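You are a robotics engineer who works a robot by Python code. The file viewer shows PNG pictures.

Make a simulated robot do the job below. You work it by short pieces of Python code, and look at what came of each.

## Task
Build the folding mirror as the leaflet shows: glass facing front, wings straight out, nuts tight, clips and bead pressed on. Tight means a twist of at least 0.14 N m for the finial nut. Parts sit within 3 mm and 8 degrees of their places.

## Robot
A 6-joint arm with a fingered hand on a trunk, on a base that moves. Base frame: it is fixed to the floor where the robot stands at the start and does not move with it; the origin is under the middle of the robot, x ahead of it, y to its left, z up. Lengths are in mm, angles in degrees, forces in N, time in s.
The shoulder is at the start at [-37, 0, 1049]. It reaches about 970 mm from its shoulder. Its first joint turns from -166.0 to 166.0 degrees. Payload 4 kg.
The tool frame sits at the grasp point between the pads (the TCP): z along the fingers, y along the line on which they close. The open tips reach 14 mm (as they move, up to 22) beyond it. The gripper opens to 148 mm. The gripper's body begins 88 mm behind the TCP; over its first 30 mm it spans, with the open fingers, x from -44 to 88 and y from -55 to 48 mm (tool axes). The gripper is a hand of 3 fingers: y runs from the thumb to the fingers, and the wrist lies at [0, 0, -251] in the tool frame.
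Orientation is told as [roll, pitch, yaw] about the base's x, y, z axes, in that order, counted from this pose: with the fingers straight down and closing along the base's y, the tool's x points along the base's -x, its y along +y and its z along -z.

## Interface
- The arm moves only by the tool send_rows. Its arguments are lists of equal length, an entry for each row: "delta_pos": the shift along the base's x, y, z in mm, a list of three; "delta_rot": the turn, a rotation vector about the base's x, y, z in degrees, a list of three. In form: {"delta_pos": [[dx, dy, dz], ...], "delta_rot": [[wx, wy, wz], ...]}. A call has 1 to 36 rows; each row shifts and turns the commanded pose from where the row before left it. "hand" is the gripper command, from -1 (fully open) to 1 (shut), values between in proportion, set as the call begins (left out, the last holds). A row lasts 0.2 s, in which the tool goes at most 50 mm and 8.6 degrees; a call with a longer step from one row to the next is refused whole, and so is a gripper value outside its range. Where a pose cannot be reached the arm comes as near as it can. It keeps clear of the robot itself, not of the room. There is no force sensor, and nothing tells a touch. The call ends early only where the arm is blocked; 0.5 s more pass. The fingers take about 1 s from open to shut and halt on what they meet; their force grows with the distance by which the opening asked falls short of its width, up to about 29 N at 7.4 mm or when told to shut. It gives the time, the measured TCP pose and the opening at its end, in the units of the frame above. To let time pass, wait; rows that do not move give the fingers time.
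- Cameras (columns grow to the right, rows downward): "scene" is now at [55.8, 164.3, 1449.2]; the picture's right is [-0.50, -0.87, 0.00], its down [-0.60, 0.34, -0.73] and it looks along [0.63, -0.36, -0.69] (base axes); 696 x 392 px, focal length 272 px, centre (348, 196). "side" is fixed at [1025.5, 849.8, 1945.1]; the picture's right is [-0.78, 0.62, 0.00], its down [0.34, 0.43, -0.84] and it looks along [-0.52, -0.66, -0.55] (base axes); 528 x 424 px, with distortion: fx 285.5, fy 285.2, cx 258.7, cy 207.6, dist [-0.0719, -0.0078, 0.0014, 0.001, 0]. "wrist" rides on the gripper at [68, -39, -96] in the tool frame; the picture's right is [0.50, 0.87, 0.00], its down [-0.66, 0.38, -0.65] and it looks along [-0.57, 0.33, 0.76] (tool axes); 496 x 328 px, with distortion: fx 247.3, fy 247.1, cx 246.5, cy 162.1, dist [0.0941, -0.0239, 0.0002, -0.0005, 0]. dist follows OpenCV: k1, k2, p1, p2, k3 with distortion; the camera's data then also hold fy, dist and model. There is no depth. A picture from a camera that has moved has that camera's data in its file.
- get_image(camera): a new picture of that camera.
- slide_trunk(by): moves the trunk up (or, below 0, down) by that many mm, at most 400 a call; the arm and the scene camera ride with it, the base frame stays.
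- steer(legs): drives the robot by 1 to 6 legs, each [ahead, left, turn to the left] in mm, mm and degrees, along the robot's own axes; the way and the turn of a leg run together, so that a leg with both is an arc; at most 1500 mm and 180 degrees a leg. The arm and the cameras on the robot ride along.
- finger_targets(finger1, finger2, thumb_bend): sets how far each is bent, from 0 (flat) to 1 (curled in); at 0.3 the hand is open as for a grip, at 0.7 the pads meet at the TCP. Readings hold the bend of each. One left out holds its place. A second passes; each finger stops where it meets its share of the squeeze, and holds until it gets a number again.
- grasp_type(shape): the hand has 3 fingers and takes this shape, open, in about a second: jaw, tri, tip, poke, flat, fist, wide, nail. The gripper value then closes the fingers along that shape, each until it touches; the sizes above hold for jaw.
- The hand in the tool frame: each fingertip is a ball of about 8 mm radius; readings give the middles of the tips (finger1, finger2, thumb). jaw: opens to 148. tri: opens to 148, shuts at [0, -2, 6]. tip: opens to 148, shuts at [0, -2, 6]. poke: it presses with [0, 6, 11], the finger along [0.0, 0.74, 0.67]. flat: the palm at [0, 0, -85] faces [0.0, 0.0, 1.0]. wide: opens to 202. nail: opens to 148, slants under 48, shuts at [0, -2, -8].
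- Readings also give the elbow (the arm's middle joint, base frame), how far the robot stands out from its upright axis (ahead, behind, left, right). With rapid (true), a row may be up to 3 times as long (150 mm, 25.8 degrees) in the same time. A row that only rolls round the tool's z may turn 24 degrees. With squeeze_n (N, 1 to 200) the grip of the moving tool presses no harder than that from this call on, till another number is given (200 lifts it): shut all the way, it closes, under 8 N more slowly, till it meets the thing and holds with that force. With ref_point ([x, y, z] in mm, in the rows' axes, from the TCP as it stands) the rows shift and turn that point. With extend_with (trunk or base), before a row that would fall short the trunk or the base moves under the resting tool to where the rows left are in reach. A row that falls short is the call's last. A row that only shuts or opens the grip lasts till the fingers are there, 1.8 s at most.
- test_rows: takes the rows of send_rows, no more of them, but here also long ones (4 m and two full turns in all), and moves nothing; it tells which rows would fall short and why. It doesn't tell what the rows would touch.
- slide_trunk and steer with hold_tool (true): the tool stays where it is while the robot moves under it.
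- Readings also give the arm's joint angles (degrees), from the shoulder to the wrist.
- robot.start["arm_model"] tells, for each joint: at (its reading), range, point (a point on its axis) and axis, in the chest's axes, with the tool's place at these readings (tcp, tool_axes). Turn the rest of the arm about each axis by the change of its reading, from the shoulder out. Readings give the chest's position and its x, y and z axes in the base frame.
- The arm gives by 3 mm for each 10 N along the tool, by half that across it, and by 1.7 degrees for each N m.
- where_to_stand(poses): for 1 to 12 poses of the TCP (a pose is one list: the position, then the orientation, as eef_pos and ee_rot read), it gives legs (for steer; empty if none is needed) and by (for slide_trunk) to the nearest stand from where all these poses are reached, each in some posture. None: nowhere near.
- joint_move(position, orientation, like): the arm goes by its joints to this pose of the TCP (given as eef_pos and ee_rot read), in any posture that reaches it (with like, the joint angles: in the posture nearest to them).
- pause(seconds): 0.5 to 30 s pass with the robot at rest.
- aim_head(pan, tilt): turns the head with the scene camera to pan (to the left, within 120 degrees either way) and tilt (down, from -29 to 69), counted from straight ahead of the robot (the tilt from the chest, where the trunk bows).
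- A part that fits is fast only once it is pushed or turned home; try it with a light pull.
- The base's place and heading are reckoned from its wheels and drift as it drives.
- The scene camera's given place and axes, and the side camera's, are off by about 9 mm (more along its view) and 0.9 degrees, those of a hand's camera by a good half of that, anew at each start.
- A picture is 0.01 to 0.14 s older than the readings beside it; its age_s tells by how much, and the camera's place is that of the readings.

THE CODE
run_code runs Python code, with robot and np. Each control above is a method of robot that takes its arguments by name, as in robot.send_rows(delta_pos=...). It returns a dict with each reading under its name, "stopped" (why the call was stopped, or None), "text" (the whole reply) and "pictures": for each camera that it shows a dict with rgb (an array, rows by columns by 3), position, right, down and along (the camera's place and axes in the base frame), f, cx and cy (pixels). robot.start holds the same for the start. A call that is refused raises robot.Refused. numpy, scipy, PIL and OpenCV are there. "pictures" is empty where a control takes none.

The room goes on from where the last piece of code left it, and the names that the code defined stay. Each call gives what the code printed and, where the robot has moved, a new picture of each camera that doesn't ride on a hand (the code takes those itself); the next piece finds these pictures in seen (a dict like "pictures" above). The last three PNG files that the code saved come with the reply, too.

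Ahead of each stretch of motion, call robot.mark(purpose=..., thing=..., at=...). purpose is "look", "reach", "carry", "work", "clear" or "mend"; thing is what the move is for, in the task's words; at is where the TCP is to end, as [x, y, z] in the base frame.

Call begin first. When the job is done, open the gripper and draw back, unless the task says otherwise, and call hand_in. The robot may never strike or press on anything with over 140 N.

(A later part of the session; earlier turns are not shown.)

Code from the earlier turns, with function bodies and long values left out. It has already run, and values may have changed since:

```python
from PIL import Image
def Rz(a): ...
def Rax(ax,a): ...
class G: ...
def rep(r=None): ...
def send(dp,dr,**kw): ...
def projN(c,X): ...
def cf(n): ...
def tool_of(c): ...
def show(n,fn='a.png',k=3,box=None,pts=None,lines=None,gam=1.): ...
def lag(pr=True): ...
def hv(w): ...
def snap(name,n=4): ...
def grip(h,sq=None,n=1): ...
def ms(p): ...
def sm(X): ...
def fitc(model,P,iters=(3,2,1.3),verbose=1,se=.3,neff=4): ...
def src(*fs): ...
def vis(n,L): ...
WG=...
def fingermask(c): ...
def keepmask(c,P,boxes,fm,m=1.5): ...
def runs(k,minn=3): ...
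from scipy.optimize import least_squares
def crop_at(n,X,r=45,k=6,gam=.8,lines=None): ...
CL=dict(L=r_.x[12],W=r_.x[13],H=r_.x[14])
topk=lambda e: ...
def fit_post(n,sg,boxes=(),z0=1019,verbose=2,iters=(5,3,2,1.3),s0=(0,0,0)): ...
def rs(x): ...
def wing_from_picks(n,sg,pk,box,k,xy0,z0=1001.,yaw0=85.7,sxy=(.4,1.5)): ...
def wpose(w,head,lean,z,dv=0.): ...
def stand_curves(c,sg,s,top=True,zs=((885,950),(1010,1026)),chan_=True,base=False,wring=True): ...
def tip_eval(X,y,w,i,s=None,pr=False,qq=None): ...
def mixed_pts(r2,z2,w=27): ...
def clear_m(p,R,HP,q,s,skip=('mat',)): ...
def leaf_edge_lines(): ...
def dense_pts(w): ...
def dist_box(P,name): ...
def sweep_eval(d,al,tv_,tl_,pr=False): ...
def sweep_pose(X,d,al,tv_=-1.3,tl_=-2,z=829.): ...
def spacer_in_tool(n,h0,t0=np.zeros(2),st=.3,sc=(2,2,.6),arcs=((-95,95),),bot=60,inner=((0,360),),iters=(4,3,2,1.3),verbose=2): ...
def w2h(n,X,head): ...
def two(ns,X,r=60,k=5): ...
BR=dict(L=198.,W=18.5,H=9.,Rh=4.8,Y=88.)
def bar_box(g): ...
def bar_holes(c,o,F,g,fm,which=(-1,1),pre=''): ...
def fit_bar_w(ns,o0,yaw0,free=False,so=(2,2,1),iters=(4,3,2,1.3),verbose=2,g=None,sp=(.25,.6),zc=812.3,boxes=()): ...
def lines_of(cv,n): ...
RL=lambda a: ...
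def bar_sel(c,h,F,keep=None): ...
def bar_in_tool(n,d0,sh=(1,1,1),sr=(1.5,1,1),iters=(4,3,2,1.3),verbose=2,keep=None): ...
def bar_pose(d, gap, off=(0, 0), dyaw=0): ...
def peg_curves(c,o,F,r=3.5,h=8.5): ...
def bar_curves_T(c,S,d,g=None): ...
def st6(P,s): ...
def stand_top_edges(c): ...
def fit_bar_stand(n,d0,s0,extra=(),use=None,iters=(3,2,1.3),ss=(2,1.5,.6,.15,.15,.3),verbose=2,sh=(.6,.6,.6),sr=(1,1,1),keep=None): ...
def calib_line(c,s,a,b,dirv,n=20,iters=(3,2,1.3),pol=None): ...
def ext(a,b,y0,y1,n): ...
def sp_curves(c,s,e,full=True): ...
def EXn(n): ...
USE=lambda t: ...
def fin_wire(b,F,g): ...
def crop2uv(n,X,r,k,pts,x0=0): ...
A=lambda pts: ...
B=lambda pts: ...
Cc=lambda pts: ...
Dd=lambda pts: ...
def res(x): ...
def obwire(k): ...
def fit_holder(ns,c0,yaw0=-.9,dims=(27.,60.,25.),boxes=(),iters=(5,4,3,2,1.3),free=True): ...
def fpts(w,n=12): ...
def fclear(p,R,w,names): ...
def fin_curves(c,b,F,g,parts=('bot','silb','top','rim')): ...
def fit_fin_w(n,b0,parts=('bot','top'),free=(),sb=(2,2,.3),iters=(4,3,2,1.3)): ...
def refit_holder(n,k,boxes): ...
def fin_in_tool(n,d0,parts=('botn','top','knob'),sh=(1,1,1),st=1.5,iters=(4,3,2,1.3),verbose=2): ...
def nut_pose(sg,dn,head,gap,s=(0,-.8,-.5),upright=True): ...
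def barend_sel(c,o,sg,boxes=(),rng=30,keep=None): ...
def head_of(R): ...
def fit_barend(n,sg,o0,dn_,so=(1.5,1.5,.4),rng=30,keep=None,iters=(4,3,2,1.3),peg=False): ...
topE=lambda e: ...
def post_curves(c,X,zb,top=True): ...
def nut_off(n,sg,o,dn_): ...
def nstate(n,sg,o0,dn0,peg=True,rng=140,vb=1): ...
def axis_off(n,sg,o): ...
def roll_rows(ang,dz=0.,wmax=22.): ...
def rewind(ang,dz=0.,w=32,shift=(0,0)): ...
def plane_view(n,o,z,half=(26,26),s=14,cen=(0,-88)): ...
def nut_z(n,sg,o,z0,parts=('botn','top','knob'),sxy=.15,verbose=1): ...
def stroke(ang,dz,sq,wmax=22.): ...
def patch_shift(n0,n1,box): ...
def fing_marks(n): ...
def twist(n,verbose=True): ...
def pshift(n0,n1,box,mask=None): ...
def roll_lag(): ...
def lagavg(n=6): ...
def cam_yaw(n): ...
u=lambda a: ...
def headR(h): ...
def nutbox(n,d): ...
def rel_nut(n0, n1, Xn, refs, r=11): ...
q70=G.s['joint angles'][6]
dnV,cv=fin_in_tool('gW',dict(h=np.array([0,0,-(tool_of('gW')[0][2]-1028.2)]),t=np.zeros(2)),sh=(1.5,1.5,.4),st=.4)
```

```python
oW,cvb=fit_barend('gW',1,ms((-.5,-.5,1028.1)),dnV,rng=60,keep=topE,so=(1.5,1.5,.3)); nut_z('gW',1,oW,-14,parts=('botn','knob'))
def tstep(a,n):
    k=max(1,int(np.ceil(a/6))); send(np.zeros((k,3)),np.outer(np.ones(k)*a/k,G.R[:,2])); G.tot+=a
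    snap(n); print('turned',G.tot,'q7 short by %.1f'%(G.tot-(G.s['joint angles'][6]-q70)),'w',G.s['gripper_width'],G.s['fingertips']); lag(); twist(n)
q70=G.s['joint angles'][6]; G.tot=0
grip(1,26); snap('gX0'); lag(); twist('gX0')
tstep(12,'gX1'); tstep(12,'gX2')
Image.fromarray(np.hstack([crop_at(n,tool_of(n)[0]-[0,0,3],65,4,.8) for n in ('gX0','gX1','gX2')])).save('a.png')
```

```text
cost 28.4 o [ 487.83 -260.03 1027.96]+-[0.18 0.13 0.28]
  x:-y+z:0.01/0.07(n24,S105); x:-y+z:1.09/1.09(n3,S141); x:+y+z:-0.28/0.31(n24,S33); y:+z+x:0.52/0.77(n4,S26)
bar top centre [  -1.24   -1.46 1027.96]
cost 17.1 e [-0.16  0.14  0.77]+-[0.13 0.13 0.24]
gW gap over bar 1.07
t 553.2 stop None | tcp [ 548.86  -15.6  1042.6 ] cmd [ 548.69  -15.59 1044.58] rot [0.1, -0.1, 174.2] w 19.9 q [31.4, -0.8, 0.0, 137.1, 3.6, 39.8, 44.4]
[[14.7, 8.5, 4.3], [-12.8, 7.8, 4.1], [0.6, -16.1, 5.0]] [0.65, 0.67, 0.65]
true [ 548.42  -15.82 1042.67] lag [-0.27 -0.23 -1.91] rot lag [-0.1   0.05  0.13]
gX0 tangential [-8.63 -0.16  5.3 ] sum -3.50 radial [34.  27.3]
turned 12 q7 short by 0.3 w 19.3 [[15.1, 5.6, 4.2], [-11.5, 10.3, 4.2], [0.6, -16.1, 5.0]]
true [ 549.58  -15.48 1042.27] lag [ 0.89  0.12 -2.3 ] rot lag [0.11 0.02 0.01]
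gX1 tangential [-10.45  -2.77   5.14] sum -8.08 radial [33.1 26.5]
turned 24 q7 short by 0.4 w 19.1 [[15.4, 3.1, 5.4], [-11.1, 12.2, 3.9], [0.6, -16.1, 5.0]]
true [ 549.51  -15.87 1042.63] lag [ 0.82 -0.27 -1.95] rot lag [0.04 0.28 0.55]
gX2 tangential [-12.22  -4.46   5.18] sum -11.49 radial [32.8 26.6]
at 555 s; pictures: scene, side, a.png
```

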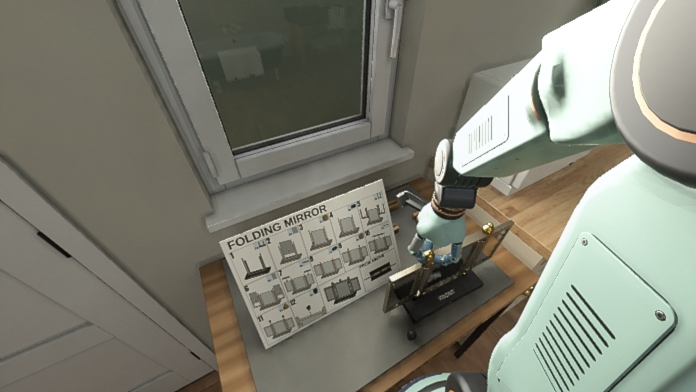

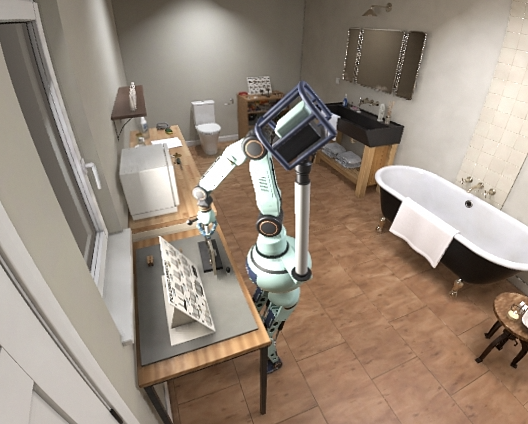

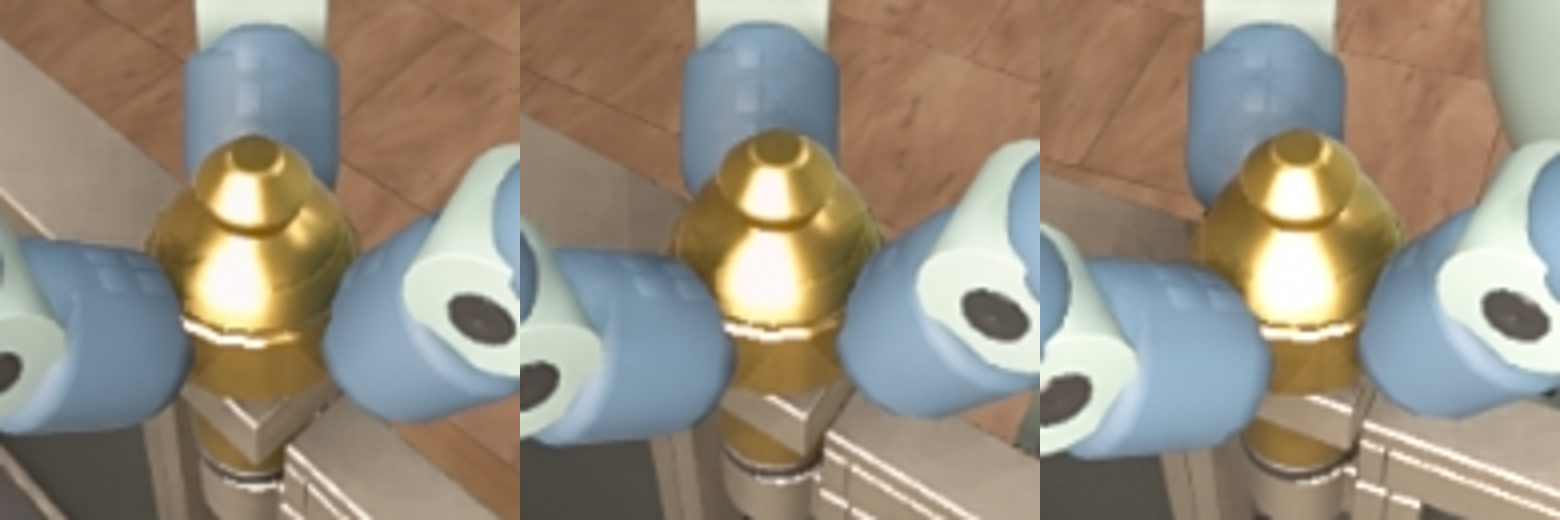

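```python
rep(); print(G.tot,q70)
robot.mark(purpose='work',thing='finial nut',at=[float(x) for x in G.p])
tstep(12,'tl3')
show('tl3','a.png',2)
```

```text
t 555.0 stop None | tcp [ 549.65  -15.45 1042.3 ] cmd [ 548.69  -15.59 1044.58] rot [0.1, -0.3, 150.6] w 19.1 q [31.4, -0.6, 0.0, 137.0, 3.7, 40.0, 67.9]
24 44.3
turned 36 q7 short by -0.3 w 7.4 [[-11.6, 6.5, -8.2], [-5.4, -12.4, -3.7], [-0.4, 2.9, -3.4]]
true [ 552.19  -16.4  1043.74] lag [ 3.5  -0.8  -0.84] rot lag [ 0.04  0.06 -0.1 ]
numpy/_core/fromnumeric.py:3860: RuntimeWarning: Mean of empty slice.
  return _methods._mean(a, axis=axis, dtype=dtype,
numpy/_core/_methods.py:144: RuntimeWarning: invalid value encountered in divide
  ret = ret.dtype.type(ret / rcount)
Traceback (most recent call last):
  File "code396", line 3, in <module>
    tstep(12,'tl3')
    ~~~~~^^^^^^^^^^
  File "code394", line 4, in tstep
    snap(n); print('turned',G.tot,'q7 short by %.1f'%(G.tot-(G.s['joint angles'][6]-q70)),'w',G.s['gripper_width'],G.s['fingertips']); lag(); twist(n)
                                                                                                                                              ~~~~~^^^
  File "code366", line 19, in twist
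    p1=onz(f1,-11.); pt=onz(th,-11.); p2=onz(np.array([x2,135.]),-6.)
  File "code366", line 18, in onz
    S=least_squares(lambda p:projN(c,np.array([[p[0],p[1],z]]))[0]-(np.array([495,327])-uv),[0.,0.]); return S.x
ValueError: Residuals are not finite in the initial point.
at 556 s; pictures: scene, side
```

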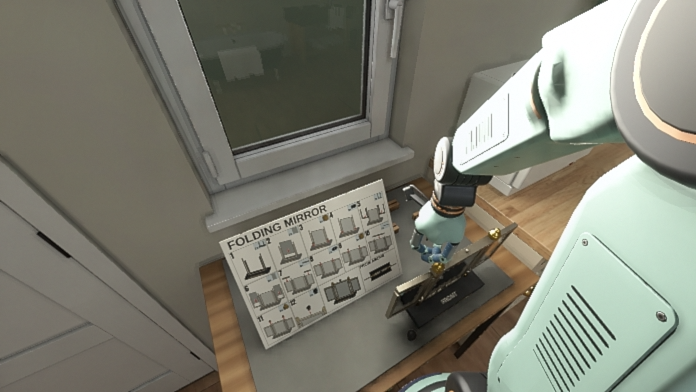

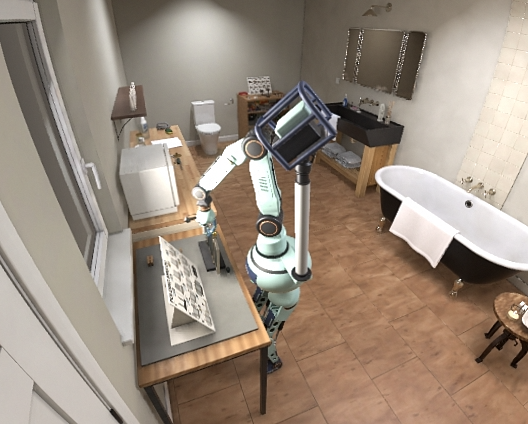

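```python
show('tl3','a.png',2); 
ks=list(G.pics.keys())[-6:]; print(ks)
show(ks[-2],'b.png',2)
print(G.s['text'])
Image.fromarray(np.asarray(seen['scene']['rgb']).astype(np.uint8)).crop((370,190,530,350)).resize((960,960),Image.BICUBIC).save('c.png')
```

```text
['gV', 'gW', 'gX0', 'gX1', 'gX2', 'tl3']
t: 555.9
eef_pos: [522.4, -178.7, 1044.2]
ee_rot: [0.0, -0.1, 137.9]
gripper_width: 7.4
shape: jaw
bend: [0.79, 0.76, 0.79]
fingertips: [[-11.6, 6.5, -8.2], [-5.4, -12.4, -3.7], [-0.4, 2.9, -3.4]]
joint angles: [31.3, -0.7, 0.0, 136.5, 3.8, 40.4, 80.6]
elbow: [363.9, 18.3, 1532.7]
joints allow a turn about the tool's z of: [90.0, -250.0]
trunk travel left (down, up): [-310.0, 7.0]
robot x, y, heading: [320.8, 49.5, -17.3]
stands out: [368.0, 260.0, 361.0, 260.0]
chest position: [283.4, 59.8, 1165.8]
chest axes: [[0.9511, -0.2979, -0.0811], [0.2989, 0.9543, 0.0], [0.0774, -0.0243, 0.9967]]
head pan, tilt: [-29.9, 43.5]
at 556 s; pictures: a.png, b.png, c.png
```

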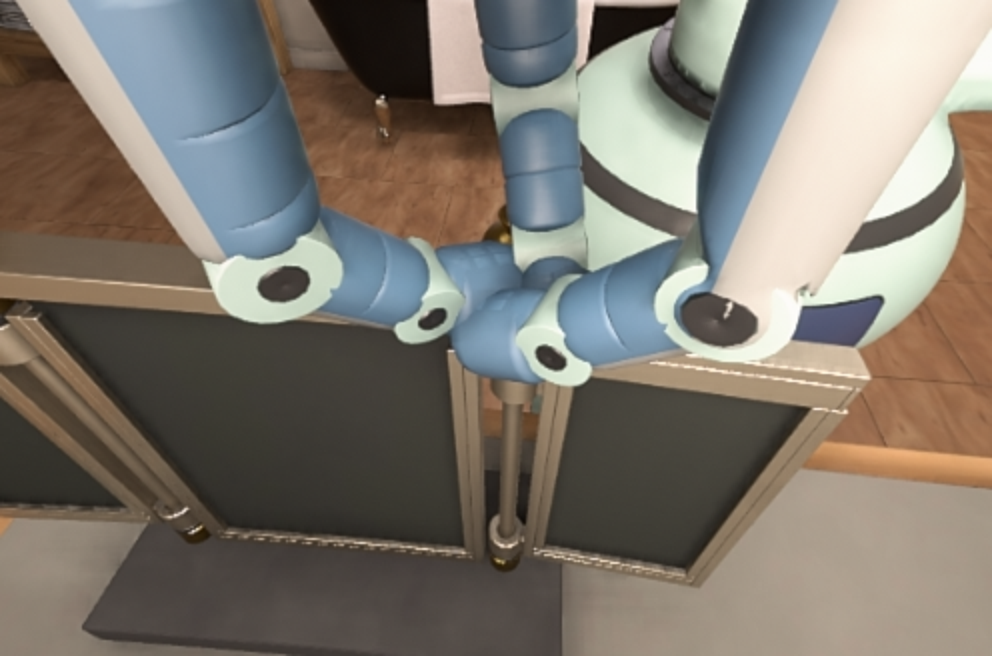

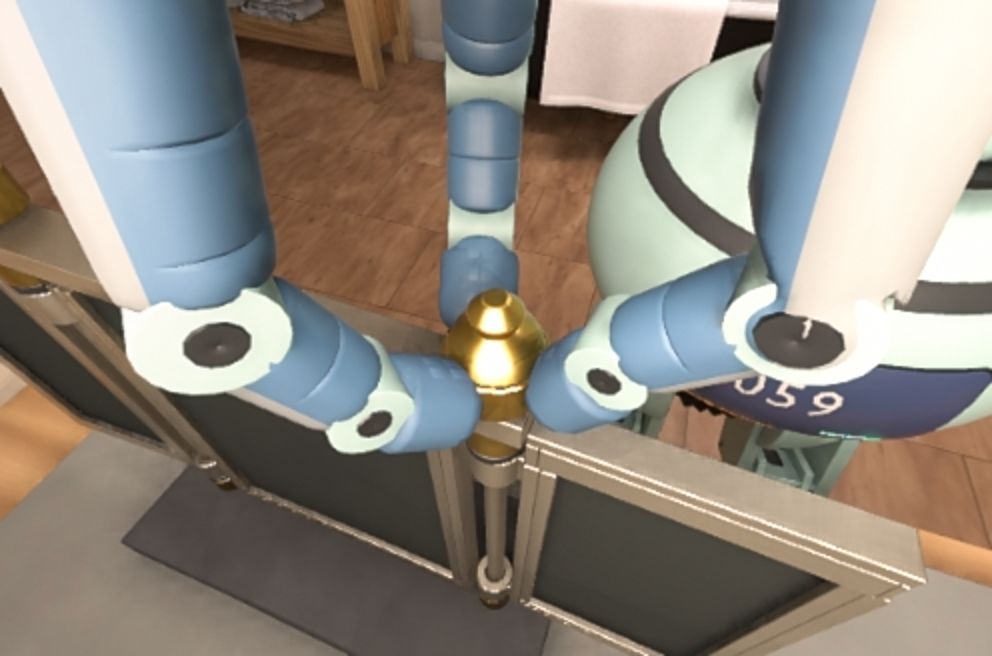

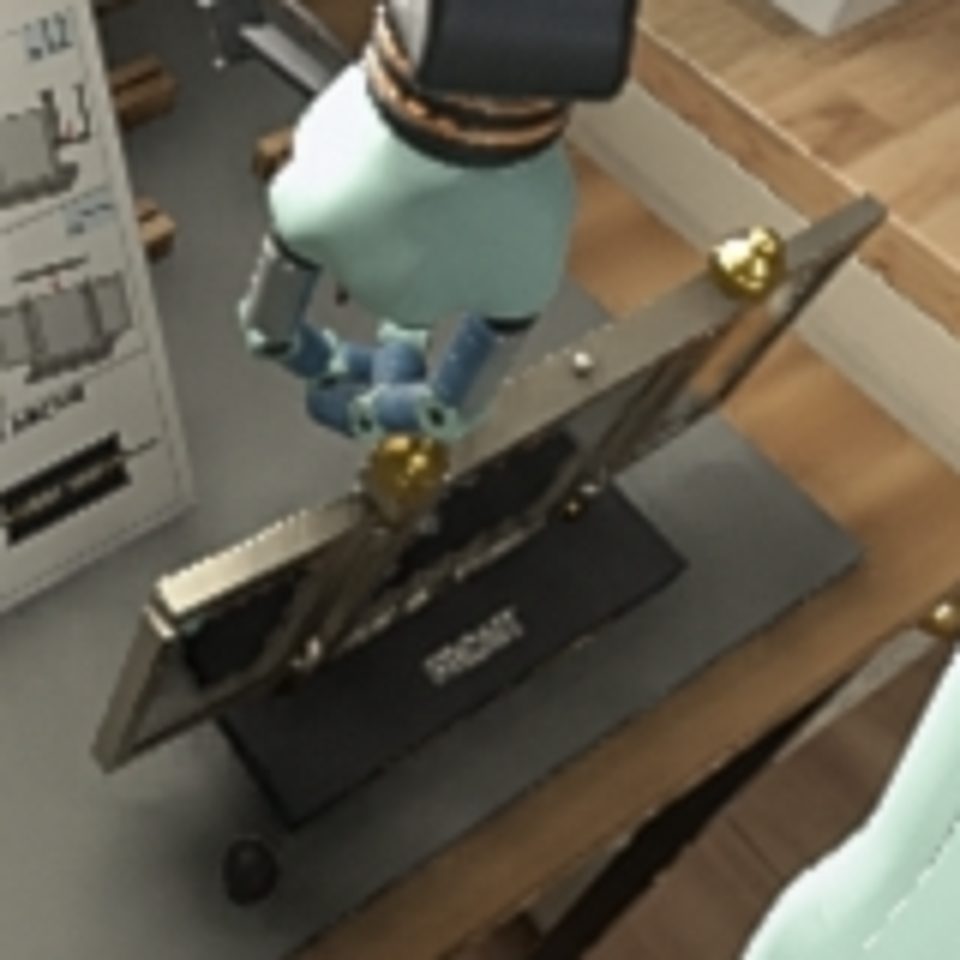

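```python
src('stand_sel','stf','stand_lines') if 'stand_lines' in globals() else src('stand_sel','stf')
def boxl(x,y,z0,z1):
    P=[(-x,-y),(x,-y),(x,y),(-x,y),(-x,-y)]
    out=[]
    for z in (z0,z1):
        pts=[]
        for a,b in zip(P[:-1],P[1:]):
            for t in np.linspace(0,1,15): pts.append(ms([a[0]+(b[0]-a[0])*t,a[1]+(b[1]-a[1])*t,z]))
        out.append(np.array(pts))
    return out
Ls=boxl(50.75,118.6,835.3,835.3)[:1]+boxl(6,187,1017,1017)[:1]+[np.array([ms([0,88,z]) for z in np.linspace(835,1057,20)]),np.array([ms([0,-88,z]) for z in np.linspace(835,1057,20)])]
for n,f in(('gX0','a.png'),('gX2','b.png'),('tl3','c.png')): show(n,f,2,lines=vis(n,Ls),gam=.8)
```

```text
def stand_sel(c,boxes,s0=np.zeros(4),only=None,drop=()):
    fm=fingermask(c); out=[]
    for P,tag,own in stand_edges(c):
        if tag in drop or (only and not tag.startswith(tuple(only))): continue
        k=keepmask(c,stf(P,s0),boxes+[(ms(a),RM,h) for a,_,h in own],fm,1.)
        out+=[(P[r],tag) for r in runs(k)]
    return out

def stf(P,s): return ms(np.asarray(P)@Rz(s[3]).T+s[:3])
at 556 s; pictures: a.png, b.png, c.png
```

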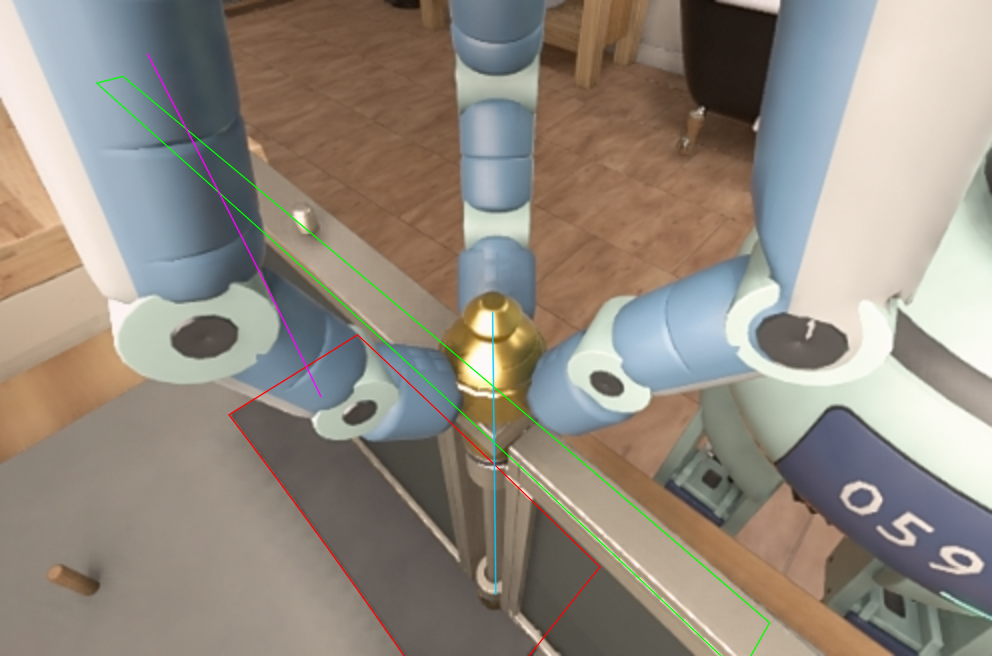

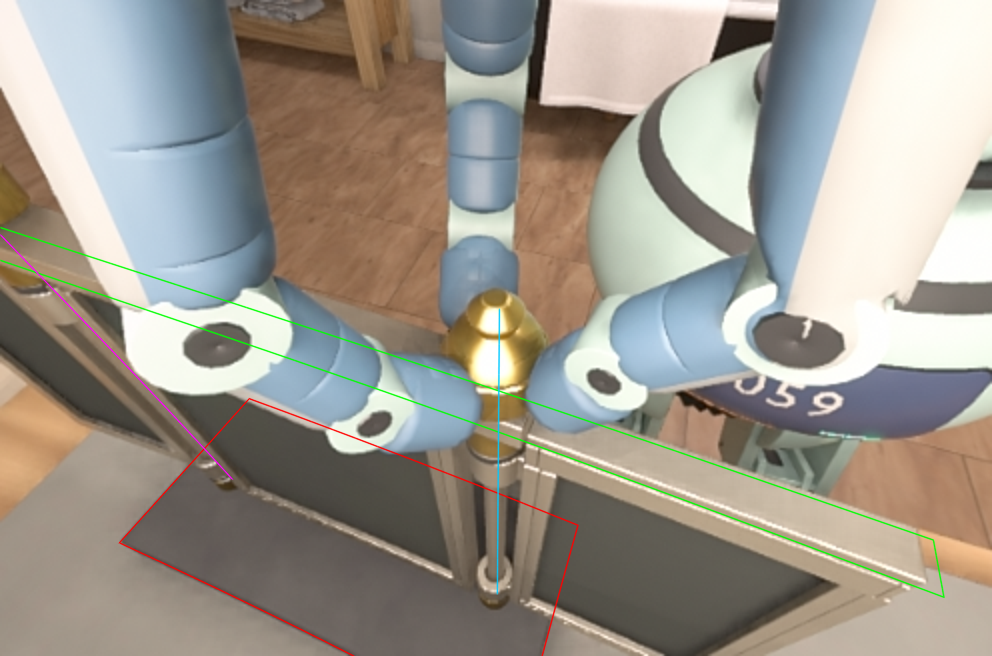

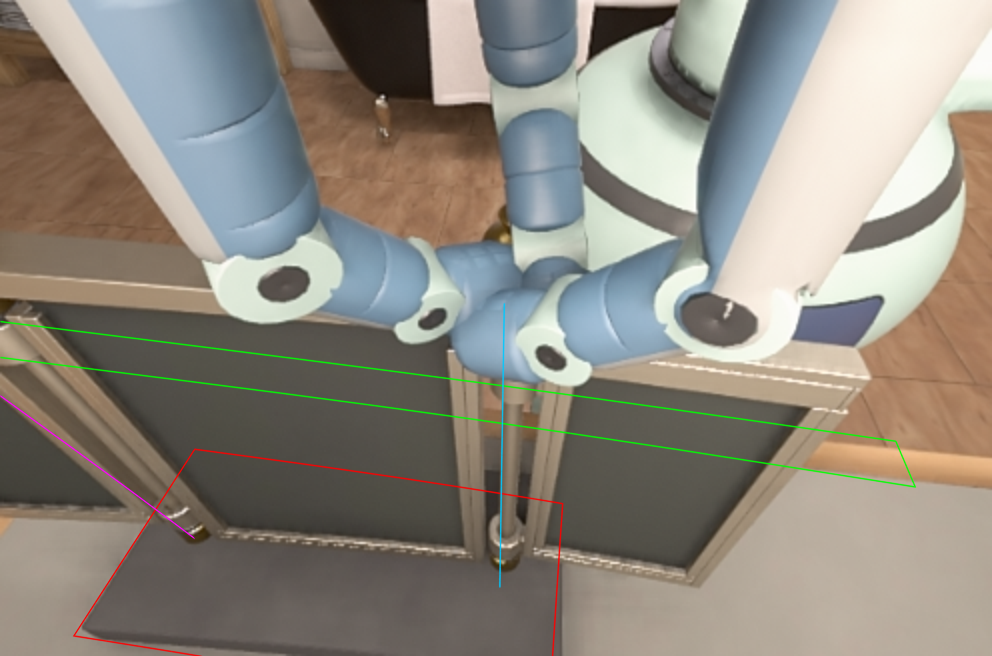

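```python
def tiltf(P,th,s=(0,0,0)):
    P=np.atleast_2d(np.asarray(P,float)); piv=np.array([-50.75,0,812.3])
    Q=(P-piv)@Rax([0,1,0],-th).T+piv
    return ms(Q@Rz(s[2]).T+[s[0],s[1],0])
Lm=[sm(l) for l in Ls]
c=cf('tl3')
# point correspondences in the flipped 2x picture
obs=[((50.75,-118.6,835.3),(83,627)),((0,88,839),(505,562)),((0,-88,839),(195,533)),((6,184,1017),(868,380)),((-6,184,1017),(858,347))]
def res(p):
    X=tiltf([o[0] for o in obs],p[0],p[1:4]); uv=(np.array([495,327])-projN(c,X)+.5)*2-.5
    return np.r_[(uv-np.array([o[1] for o in obs])).ravel(),np.array(p[1:4])*.3]
S=least_squares(res,[5,0,0,0]); print(S.x,S.fun.round(1))
show('tl3','a.png',2,lines=vis('tl3',[tiltf(l,S.x[0],S.x[1:4]) for l in Lm]),gam=.8)
pT,RT=tool_of('tl3')
print('tcp in stand',sm(pT))
for t in G.s['fingertips']: print(sm(pT+RT@np.array(t)))
print('nut axis',sm(tiltf([[0,88,1028.1],[0,88,1040],[0,88,1057]],S.x[0],S.x[1:4])))
im=np.asarray(seen['side']['rgb']).astype(np.uint8); Image.fromarray(im).crop((170,190,260,290)).resize((900,1000),Image.BICUBIC).save('b.png')
```

```text
[ 3.39 -6.53  1.99  2.99] [-5.1  2.8  1.3 -4.1  0.3 -5.8  4.9  0.3 -3.1  0.5 -2.   0.6  0.9]
tcp in stand [   1.43   86.74 1043.74]
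[ -11.7    84.73 1051.95]
[   0.75  100.24 1047.45]
[   0.04   84.16 1047.14]
nut axis [[ -23.94   89.21 1030.72]
 [ -24.64   89.17 1042.6 ]
 [ -25.65   89.12 1059.57]]
at 556 s; pictures: a.png, b.png
```

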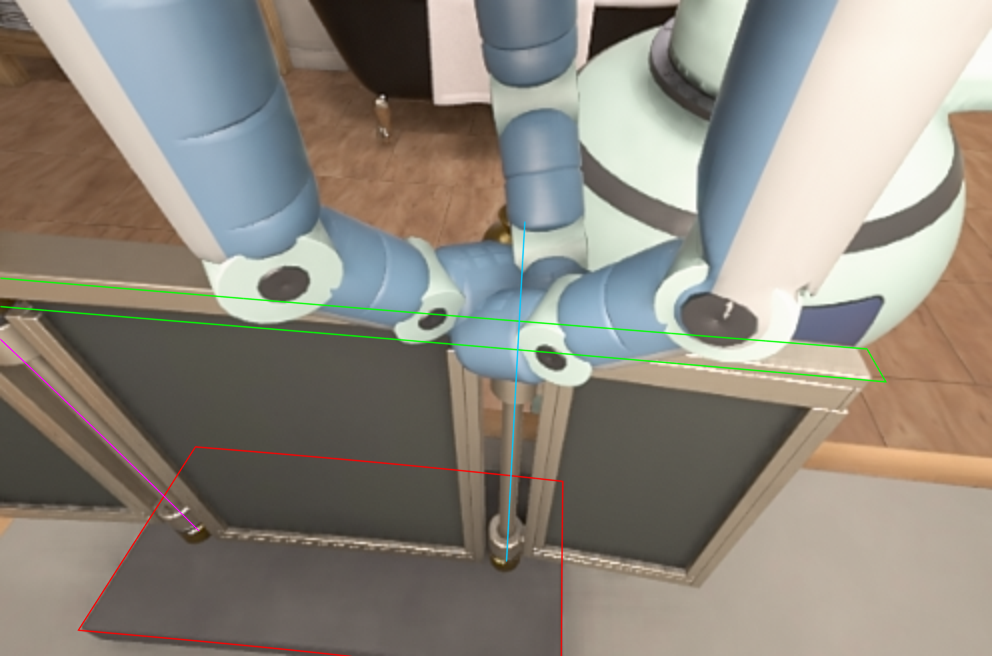

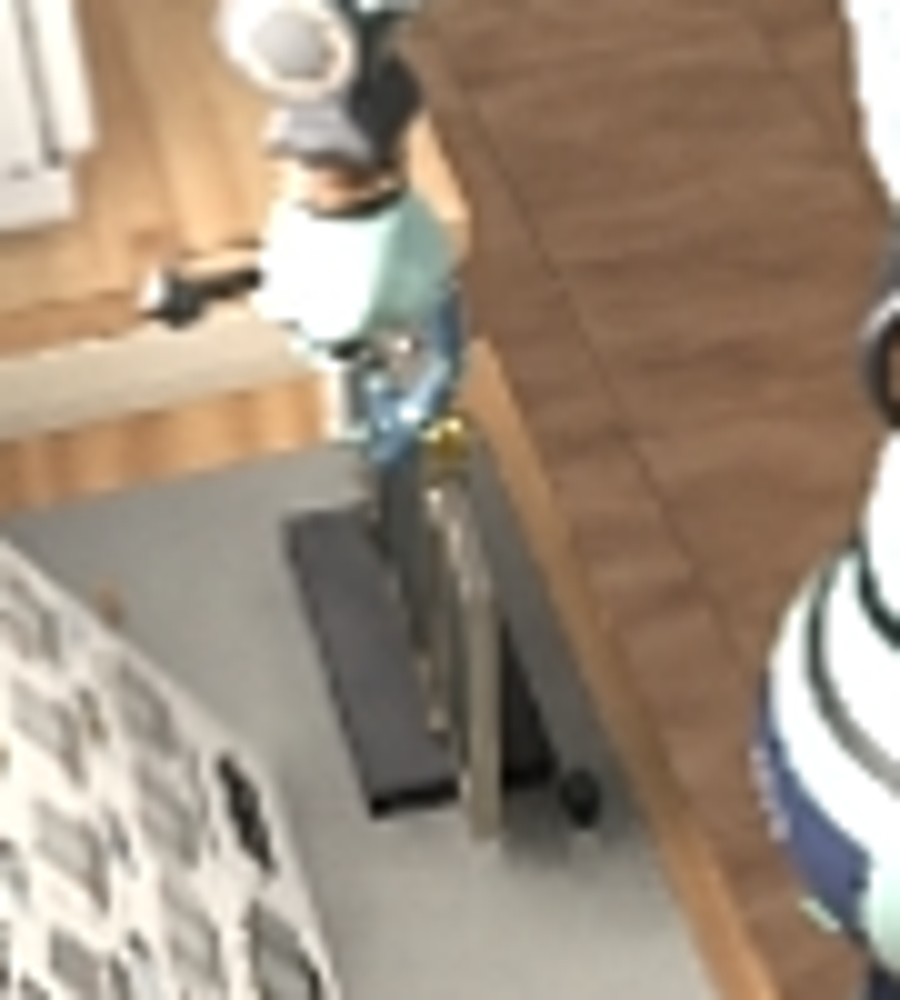

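```python
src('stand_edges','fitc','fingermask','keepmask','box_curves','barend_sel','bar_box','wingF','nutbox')
print(BR,CL,WG)
show('tl3','a.png',5,box=(0,220,200,328),gam=.6)
show('tl3','b.png',5,box=(220,140,450,310),gam=.8)
print([(k,np.asarray(v['rgb']).shape) for k,v in G.pics.items() if np.asarray(v['rgb']).shape[1]!=496][-6:])
```

```text
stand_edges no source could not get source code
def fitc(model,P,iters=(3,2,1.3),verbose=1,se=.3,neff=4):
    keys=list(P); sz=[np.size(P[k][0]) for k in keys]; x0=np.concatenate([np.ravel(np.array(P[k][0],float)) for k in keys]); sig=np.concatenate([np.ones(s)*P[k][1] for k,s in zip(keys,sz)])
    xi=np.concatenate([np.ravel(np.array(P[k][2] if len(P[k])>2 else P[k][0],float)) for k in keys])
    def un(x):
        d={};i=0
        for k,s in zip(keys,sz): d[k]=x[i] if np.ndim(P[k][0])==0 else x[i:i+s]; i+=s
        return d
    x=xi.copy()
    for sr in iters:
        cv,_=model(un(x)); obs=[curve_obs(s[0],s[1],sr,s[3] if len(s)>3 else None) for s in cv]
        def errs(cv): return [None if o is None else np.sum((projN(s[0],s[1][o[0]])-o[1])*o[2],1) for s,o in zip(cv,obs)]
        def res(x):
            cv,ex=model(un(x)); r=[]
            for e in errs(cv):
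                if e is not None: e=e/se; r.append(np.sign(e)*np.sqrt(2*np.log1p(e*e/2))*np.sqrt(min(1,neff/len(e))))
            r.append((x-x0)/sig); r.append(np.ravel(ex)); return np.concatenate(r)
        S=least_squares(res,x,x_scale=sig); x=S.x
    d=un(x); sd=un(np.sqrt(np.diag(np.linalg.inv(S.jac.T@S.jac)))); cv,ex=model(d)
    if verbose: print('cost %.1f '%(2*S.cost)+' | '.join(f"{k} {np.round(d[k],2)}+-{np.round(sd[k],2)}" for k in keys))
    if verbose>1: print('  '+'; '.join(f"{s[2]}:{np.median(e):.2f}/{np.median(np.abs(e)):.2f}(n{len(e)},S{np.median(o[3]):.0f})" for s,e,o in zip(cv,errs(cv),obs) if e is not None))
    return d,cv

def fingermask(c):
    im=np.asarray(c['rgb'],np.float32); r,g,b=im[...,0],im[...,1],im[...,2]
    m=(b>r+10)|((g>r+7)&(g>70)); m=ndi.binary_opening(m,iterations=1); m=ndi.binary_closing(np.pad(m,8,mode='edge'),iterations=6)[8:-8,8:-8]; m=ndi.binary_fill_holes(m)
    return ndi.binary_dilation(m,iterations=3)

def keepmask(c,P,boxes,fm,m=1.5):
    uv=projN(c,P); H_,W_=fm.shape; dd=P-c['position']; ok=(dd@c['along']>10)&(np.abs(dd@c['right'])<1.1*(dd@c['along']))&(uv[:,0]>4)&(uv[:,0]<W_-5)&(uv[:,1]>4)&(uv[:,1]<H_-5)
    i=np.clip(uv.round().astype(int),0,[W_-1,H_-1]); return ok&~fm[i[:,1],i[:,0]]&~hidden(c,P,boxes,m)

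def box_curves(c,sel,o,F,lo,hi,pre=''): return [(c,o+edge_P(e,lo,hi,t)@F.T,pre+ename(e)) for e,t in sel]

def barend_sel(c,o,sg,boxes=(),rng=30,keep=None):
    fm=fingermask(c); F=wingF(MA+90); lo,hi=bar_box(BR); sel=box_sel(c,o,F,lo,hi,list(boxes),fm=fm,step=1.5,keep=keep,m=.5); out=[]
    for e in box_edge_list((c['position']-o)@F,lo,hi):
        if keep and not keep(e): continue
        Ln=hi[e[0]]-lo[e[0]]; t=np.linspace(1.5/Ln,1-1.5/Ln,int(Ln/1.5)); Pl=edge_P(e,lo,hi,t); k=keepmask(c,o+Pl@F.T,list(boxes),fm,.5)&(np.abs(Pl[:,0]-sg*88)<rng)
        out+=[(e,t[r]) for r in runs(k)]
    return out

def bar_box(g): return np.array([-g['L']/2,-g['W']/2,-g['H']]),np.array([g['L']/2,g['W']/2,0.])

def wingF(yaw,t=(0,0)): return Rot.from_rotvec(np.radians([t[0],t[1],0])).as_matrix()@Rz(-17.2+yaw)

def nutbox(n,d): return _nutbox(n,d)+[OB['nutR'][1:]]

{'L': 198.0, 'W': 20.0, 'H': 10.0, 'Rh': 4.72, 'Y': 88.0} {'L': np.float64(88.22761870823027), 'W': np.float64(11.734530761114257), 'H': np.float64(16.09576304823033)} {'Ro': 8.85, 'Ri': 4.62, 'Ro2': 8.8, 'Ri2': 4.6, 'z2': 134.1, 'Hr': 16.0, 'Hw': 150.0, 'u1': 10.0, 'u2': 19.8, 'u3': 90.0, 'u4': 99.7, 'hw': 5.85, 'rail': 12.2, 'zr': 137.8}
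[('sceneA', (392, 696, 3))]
at 556 s; pictures: a.png, b.png
```

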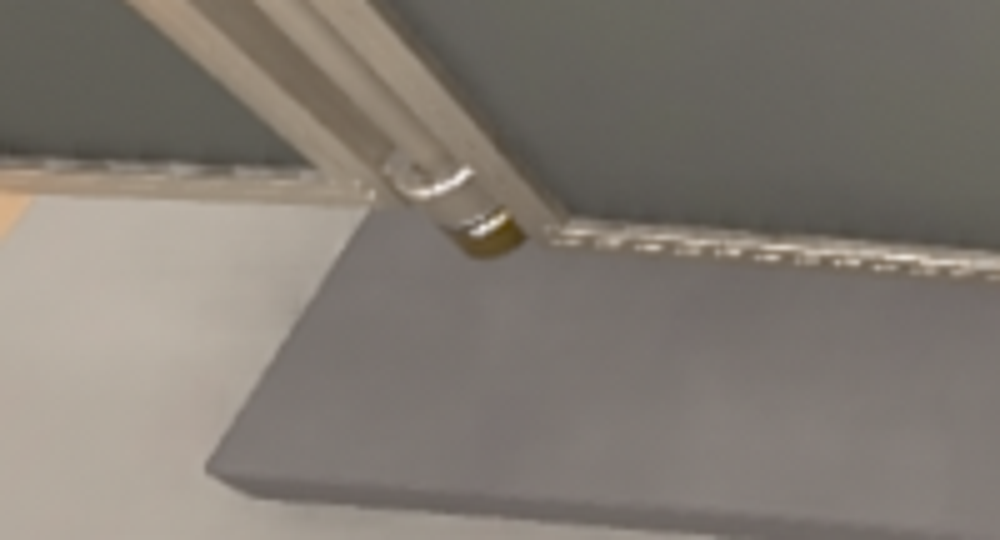

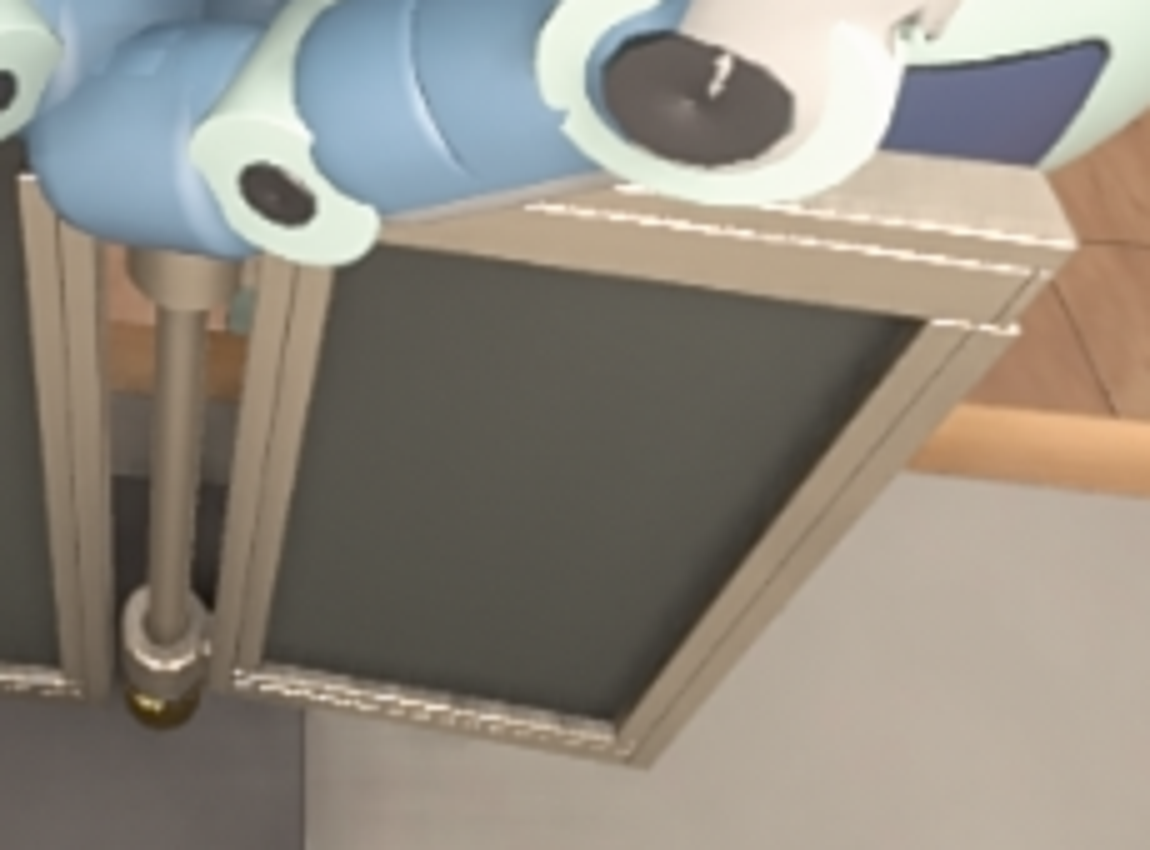

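```python
def seg(a,b,n=30): return np.linspace(a,b,n)
def tiltfit(n,E,p0,it=(6,4,2.5,1.5)):
    c=cf(n); fm=fingermask(c); sel=[]
    for tag,P in E:
        k=keepmask(c,tiltf(P,p0[0],p0[1:]),[],fm,1.)
        sel+=[(P[r],tag) for r in runs(k)]
    d,cv=fitc(lambda d:([(c,tiltf(P,d['th'],d['s']),t) for P,t in sel],np.zeros(1)),dict(th=(p0[0],3.),s=(np.array(p0[1:],float),np.array([6,4,2.]))),iters=it,verbose=2)
    return d,[x[1] for x in cv]
E=[('back',seg((50.75,-115,835.3),(50.75,115,835.3))),('sideR',seg((48,-118.6,835.3),(15,-118.6,835.3),12)),('sideL',seg((48,118.6,835.3),(20,118.6,835.3),12)),
   ('bar_tb',seg((10,-80,1028.1),(10,70,1028.1))),('bar_tf',seg((-10,-80,1028.1),(-10,70,1028.1))),('bar_bb',seg((10,-80,1018.1),(10,70,1018.1))),
   ('postL1',seg((0,88-3.9,880),(0,88-3.9,980))),('postL2',seg((0,88+3.9,880),(0,88+3.9,980)))]
d0,cv0=tiltfit('gX2',E,[0,0,0,0]); show('gX2','b.png',2,lines=cv0,gam=.8)
d1,cv1=tiltfit('tl3',E,[5,-3,1,1.5]); show('tl3','a.png',2,lines=cv1,gam=.8)
```

```text
cost 68.5 th 0.65+-0.05 | s [ 1.34 -0.27 -0.57]+-[0.21 0.15 0.08]
  back:0.07/0.40(n18,S59); sideR:-0.52/0.52(n12,S59); bar_tb:0.27/0.27(n6,S26); bar_tb:0.77/1.00(n3,S186); bar_tf:-0.43/0.79(n5,S25); bar_tf:-0.28/0.39(n8,S23); bar_bb:-0.11/0.13(n13,S63); postL1:0.86/0.87(n27,S66); postL2:-0.12/0.21(n29,S51)
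cost 32.6 th 5.77+-0.06 | s [-2.98  1.74  3.64]+-[0.25 0.1  0.12]
  back:-0.02/0.14(n6,S52); sideL:-0.13/0.13(n5,S74); bar_tb:-0.04/0.12(n10,S101); bar_tf:-0.62/0.70(n12,S15); bar_bb:0.37/0.37(n13,S80); bar_bb:-0.01/0.13(n7,S85); postL1:0.27/0.33(n21,S46); postL2:-0.03/0.17(n27,S43)
at 556 s; pictures: b.png, a.png
```

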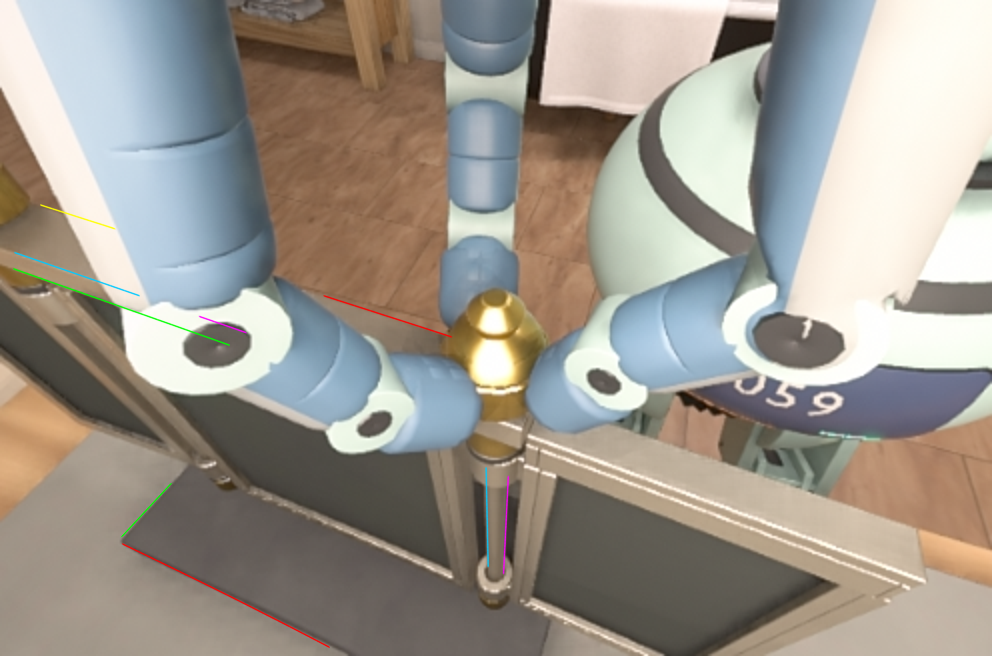

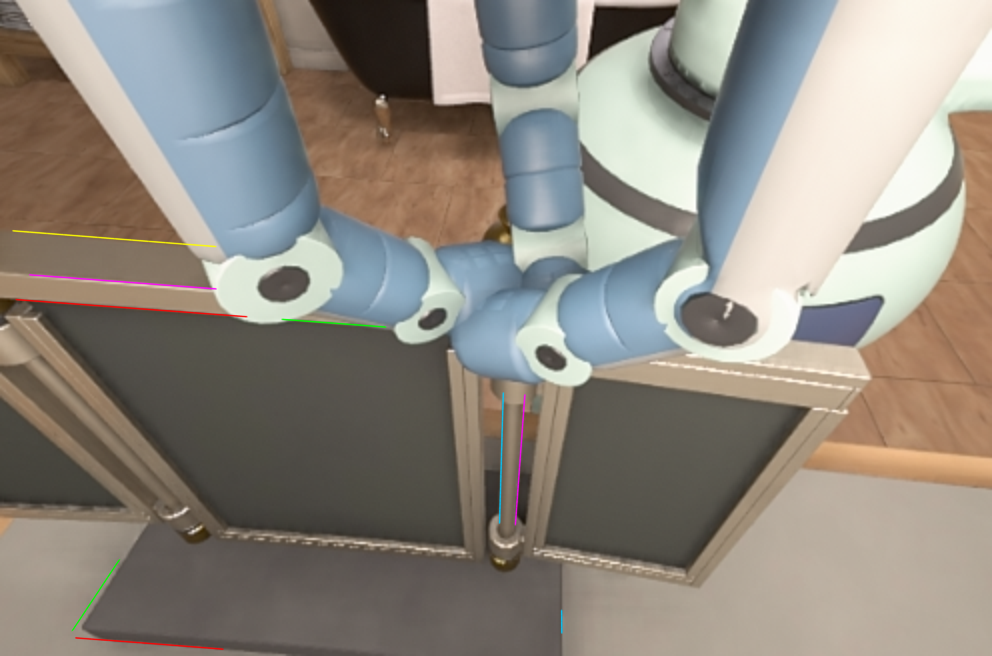

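```python
c=cf('tl3')
def pj(P,p): return np.array([495,327])-projN(c,tiltf(P,p[0],p[1:4]))
def pl(uv,a,b,p):
    q=pj(seg(a,b,60),p); q=q[np.abs(q).max(1)<900]; i=np.argmin(np.linalg.norm(q[:-1]-uv,axis=1)); t=q[i+1]-q[i]; t/=np.linalg.norm(t); d=uv-q[i]; return t[0]*d[1]-t[1]*d[0]
def res(p):
    r=list(pj([(50.75,-118.6,835.3)],p)[0]-[40.6,313.2])+list(pj([(50.75,-118.6,812.3)],p)[0]-[50.6,319.0])
    r+=[pl(np.array([74.6,261.]),(50,-118.6,835.3),(-50,-118.6,835.3),p),pl(np.array([280.6,300.]),(50,118.6,835.3),(-50,118.6,835.3),p),pl(np.array([246,234.6]),(-50.75,0,835.3),(-50.75,118,835.3),p)]
    r+=[pl(np.array(u_),(10,-95,1028.1),(10,95,1028.1),p) for u_ in([20,137.6],[100,143.7])]+[pl(np.array(u_),(10,-95,1018.1),(10,95,1018.1),p) for u_ in([20,150.3],[180,162.2])]
    r+=[pl(np.array(u_),(0,88,835),(0,88,1010),p) for u_ in([256.3,205],[253.8,258])]
    return np.array(r)
S=least_squares(res,[3,-8,0,2]); print(S.x,S.fun.round(1),np.sqrt(np.diag(np.linalg.inv(S.jac.T@S.jac))))
show('tl3','a.png',2,lines=vis('tl3',[tiltf(l,S.x[0],S.x[1:4]) for l in Lm]+[tiltf(P,S.x[0],S.x[1:4]) for t,P in E[3:6]]),gam=.8)
print('nut axis',sm(tiltf([[0,88,1028.1],[0,88,1040],[0,88,1057]],S.x[0],S.x[1:4])))
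for th in (0,2,4,6,8):
    S2=least_squares(lambda p:res(np.r_[th,p]),[-8,0,2]); print(th,S2.x,np.sqrt(np.mean(S2.fun**2)))
```

```text
[ 4.48 -8.47  2.11  3.53] [-1.4 -0.5  1.   0.4  1.8 -0.3  0.5 -0.1 -0.2  0.1 -0.1 -0.9 -0.5] [0.17 0.69 0.45 0.33]
nut axis [[ -30.87   88.89 1031.41]
 [ -31.8    88.84 1043.27]
 [ -33.12   88.75 1060.22]]
0 [-24.45  -4.16   7.7 ] 7.276626651701618
2 [-17.22  -1.     5.8 ] 4.106817144807903
4 [-10.14   1.58   3.96] 1.1132687195441184
6 [-3.27  3.59  2.23] 2.6153315031583135
8 [3.32 5.1  0.64] 5.845776029993094
at 556 s; pictures: a.png
```

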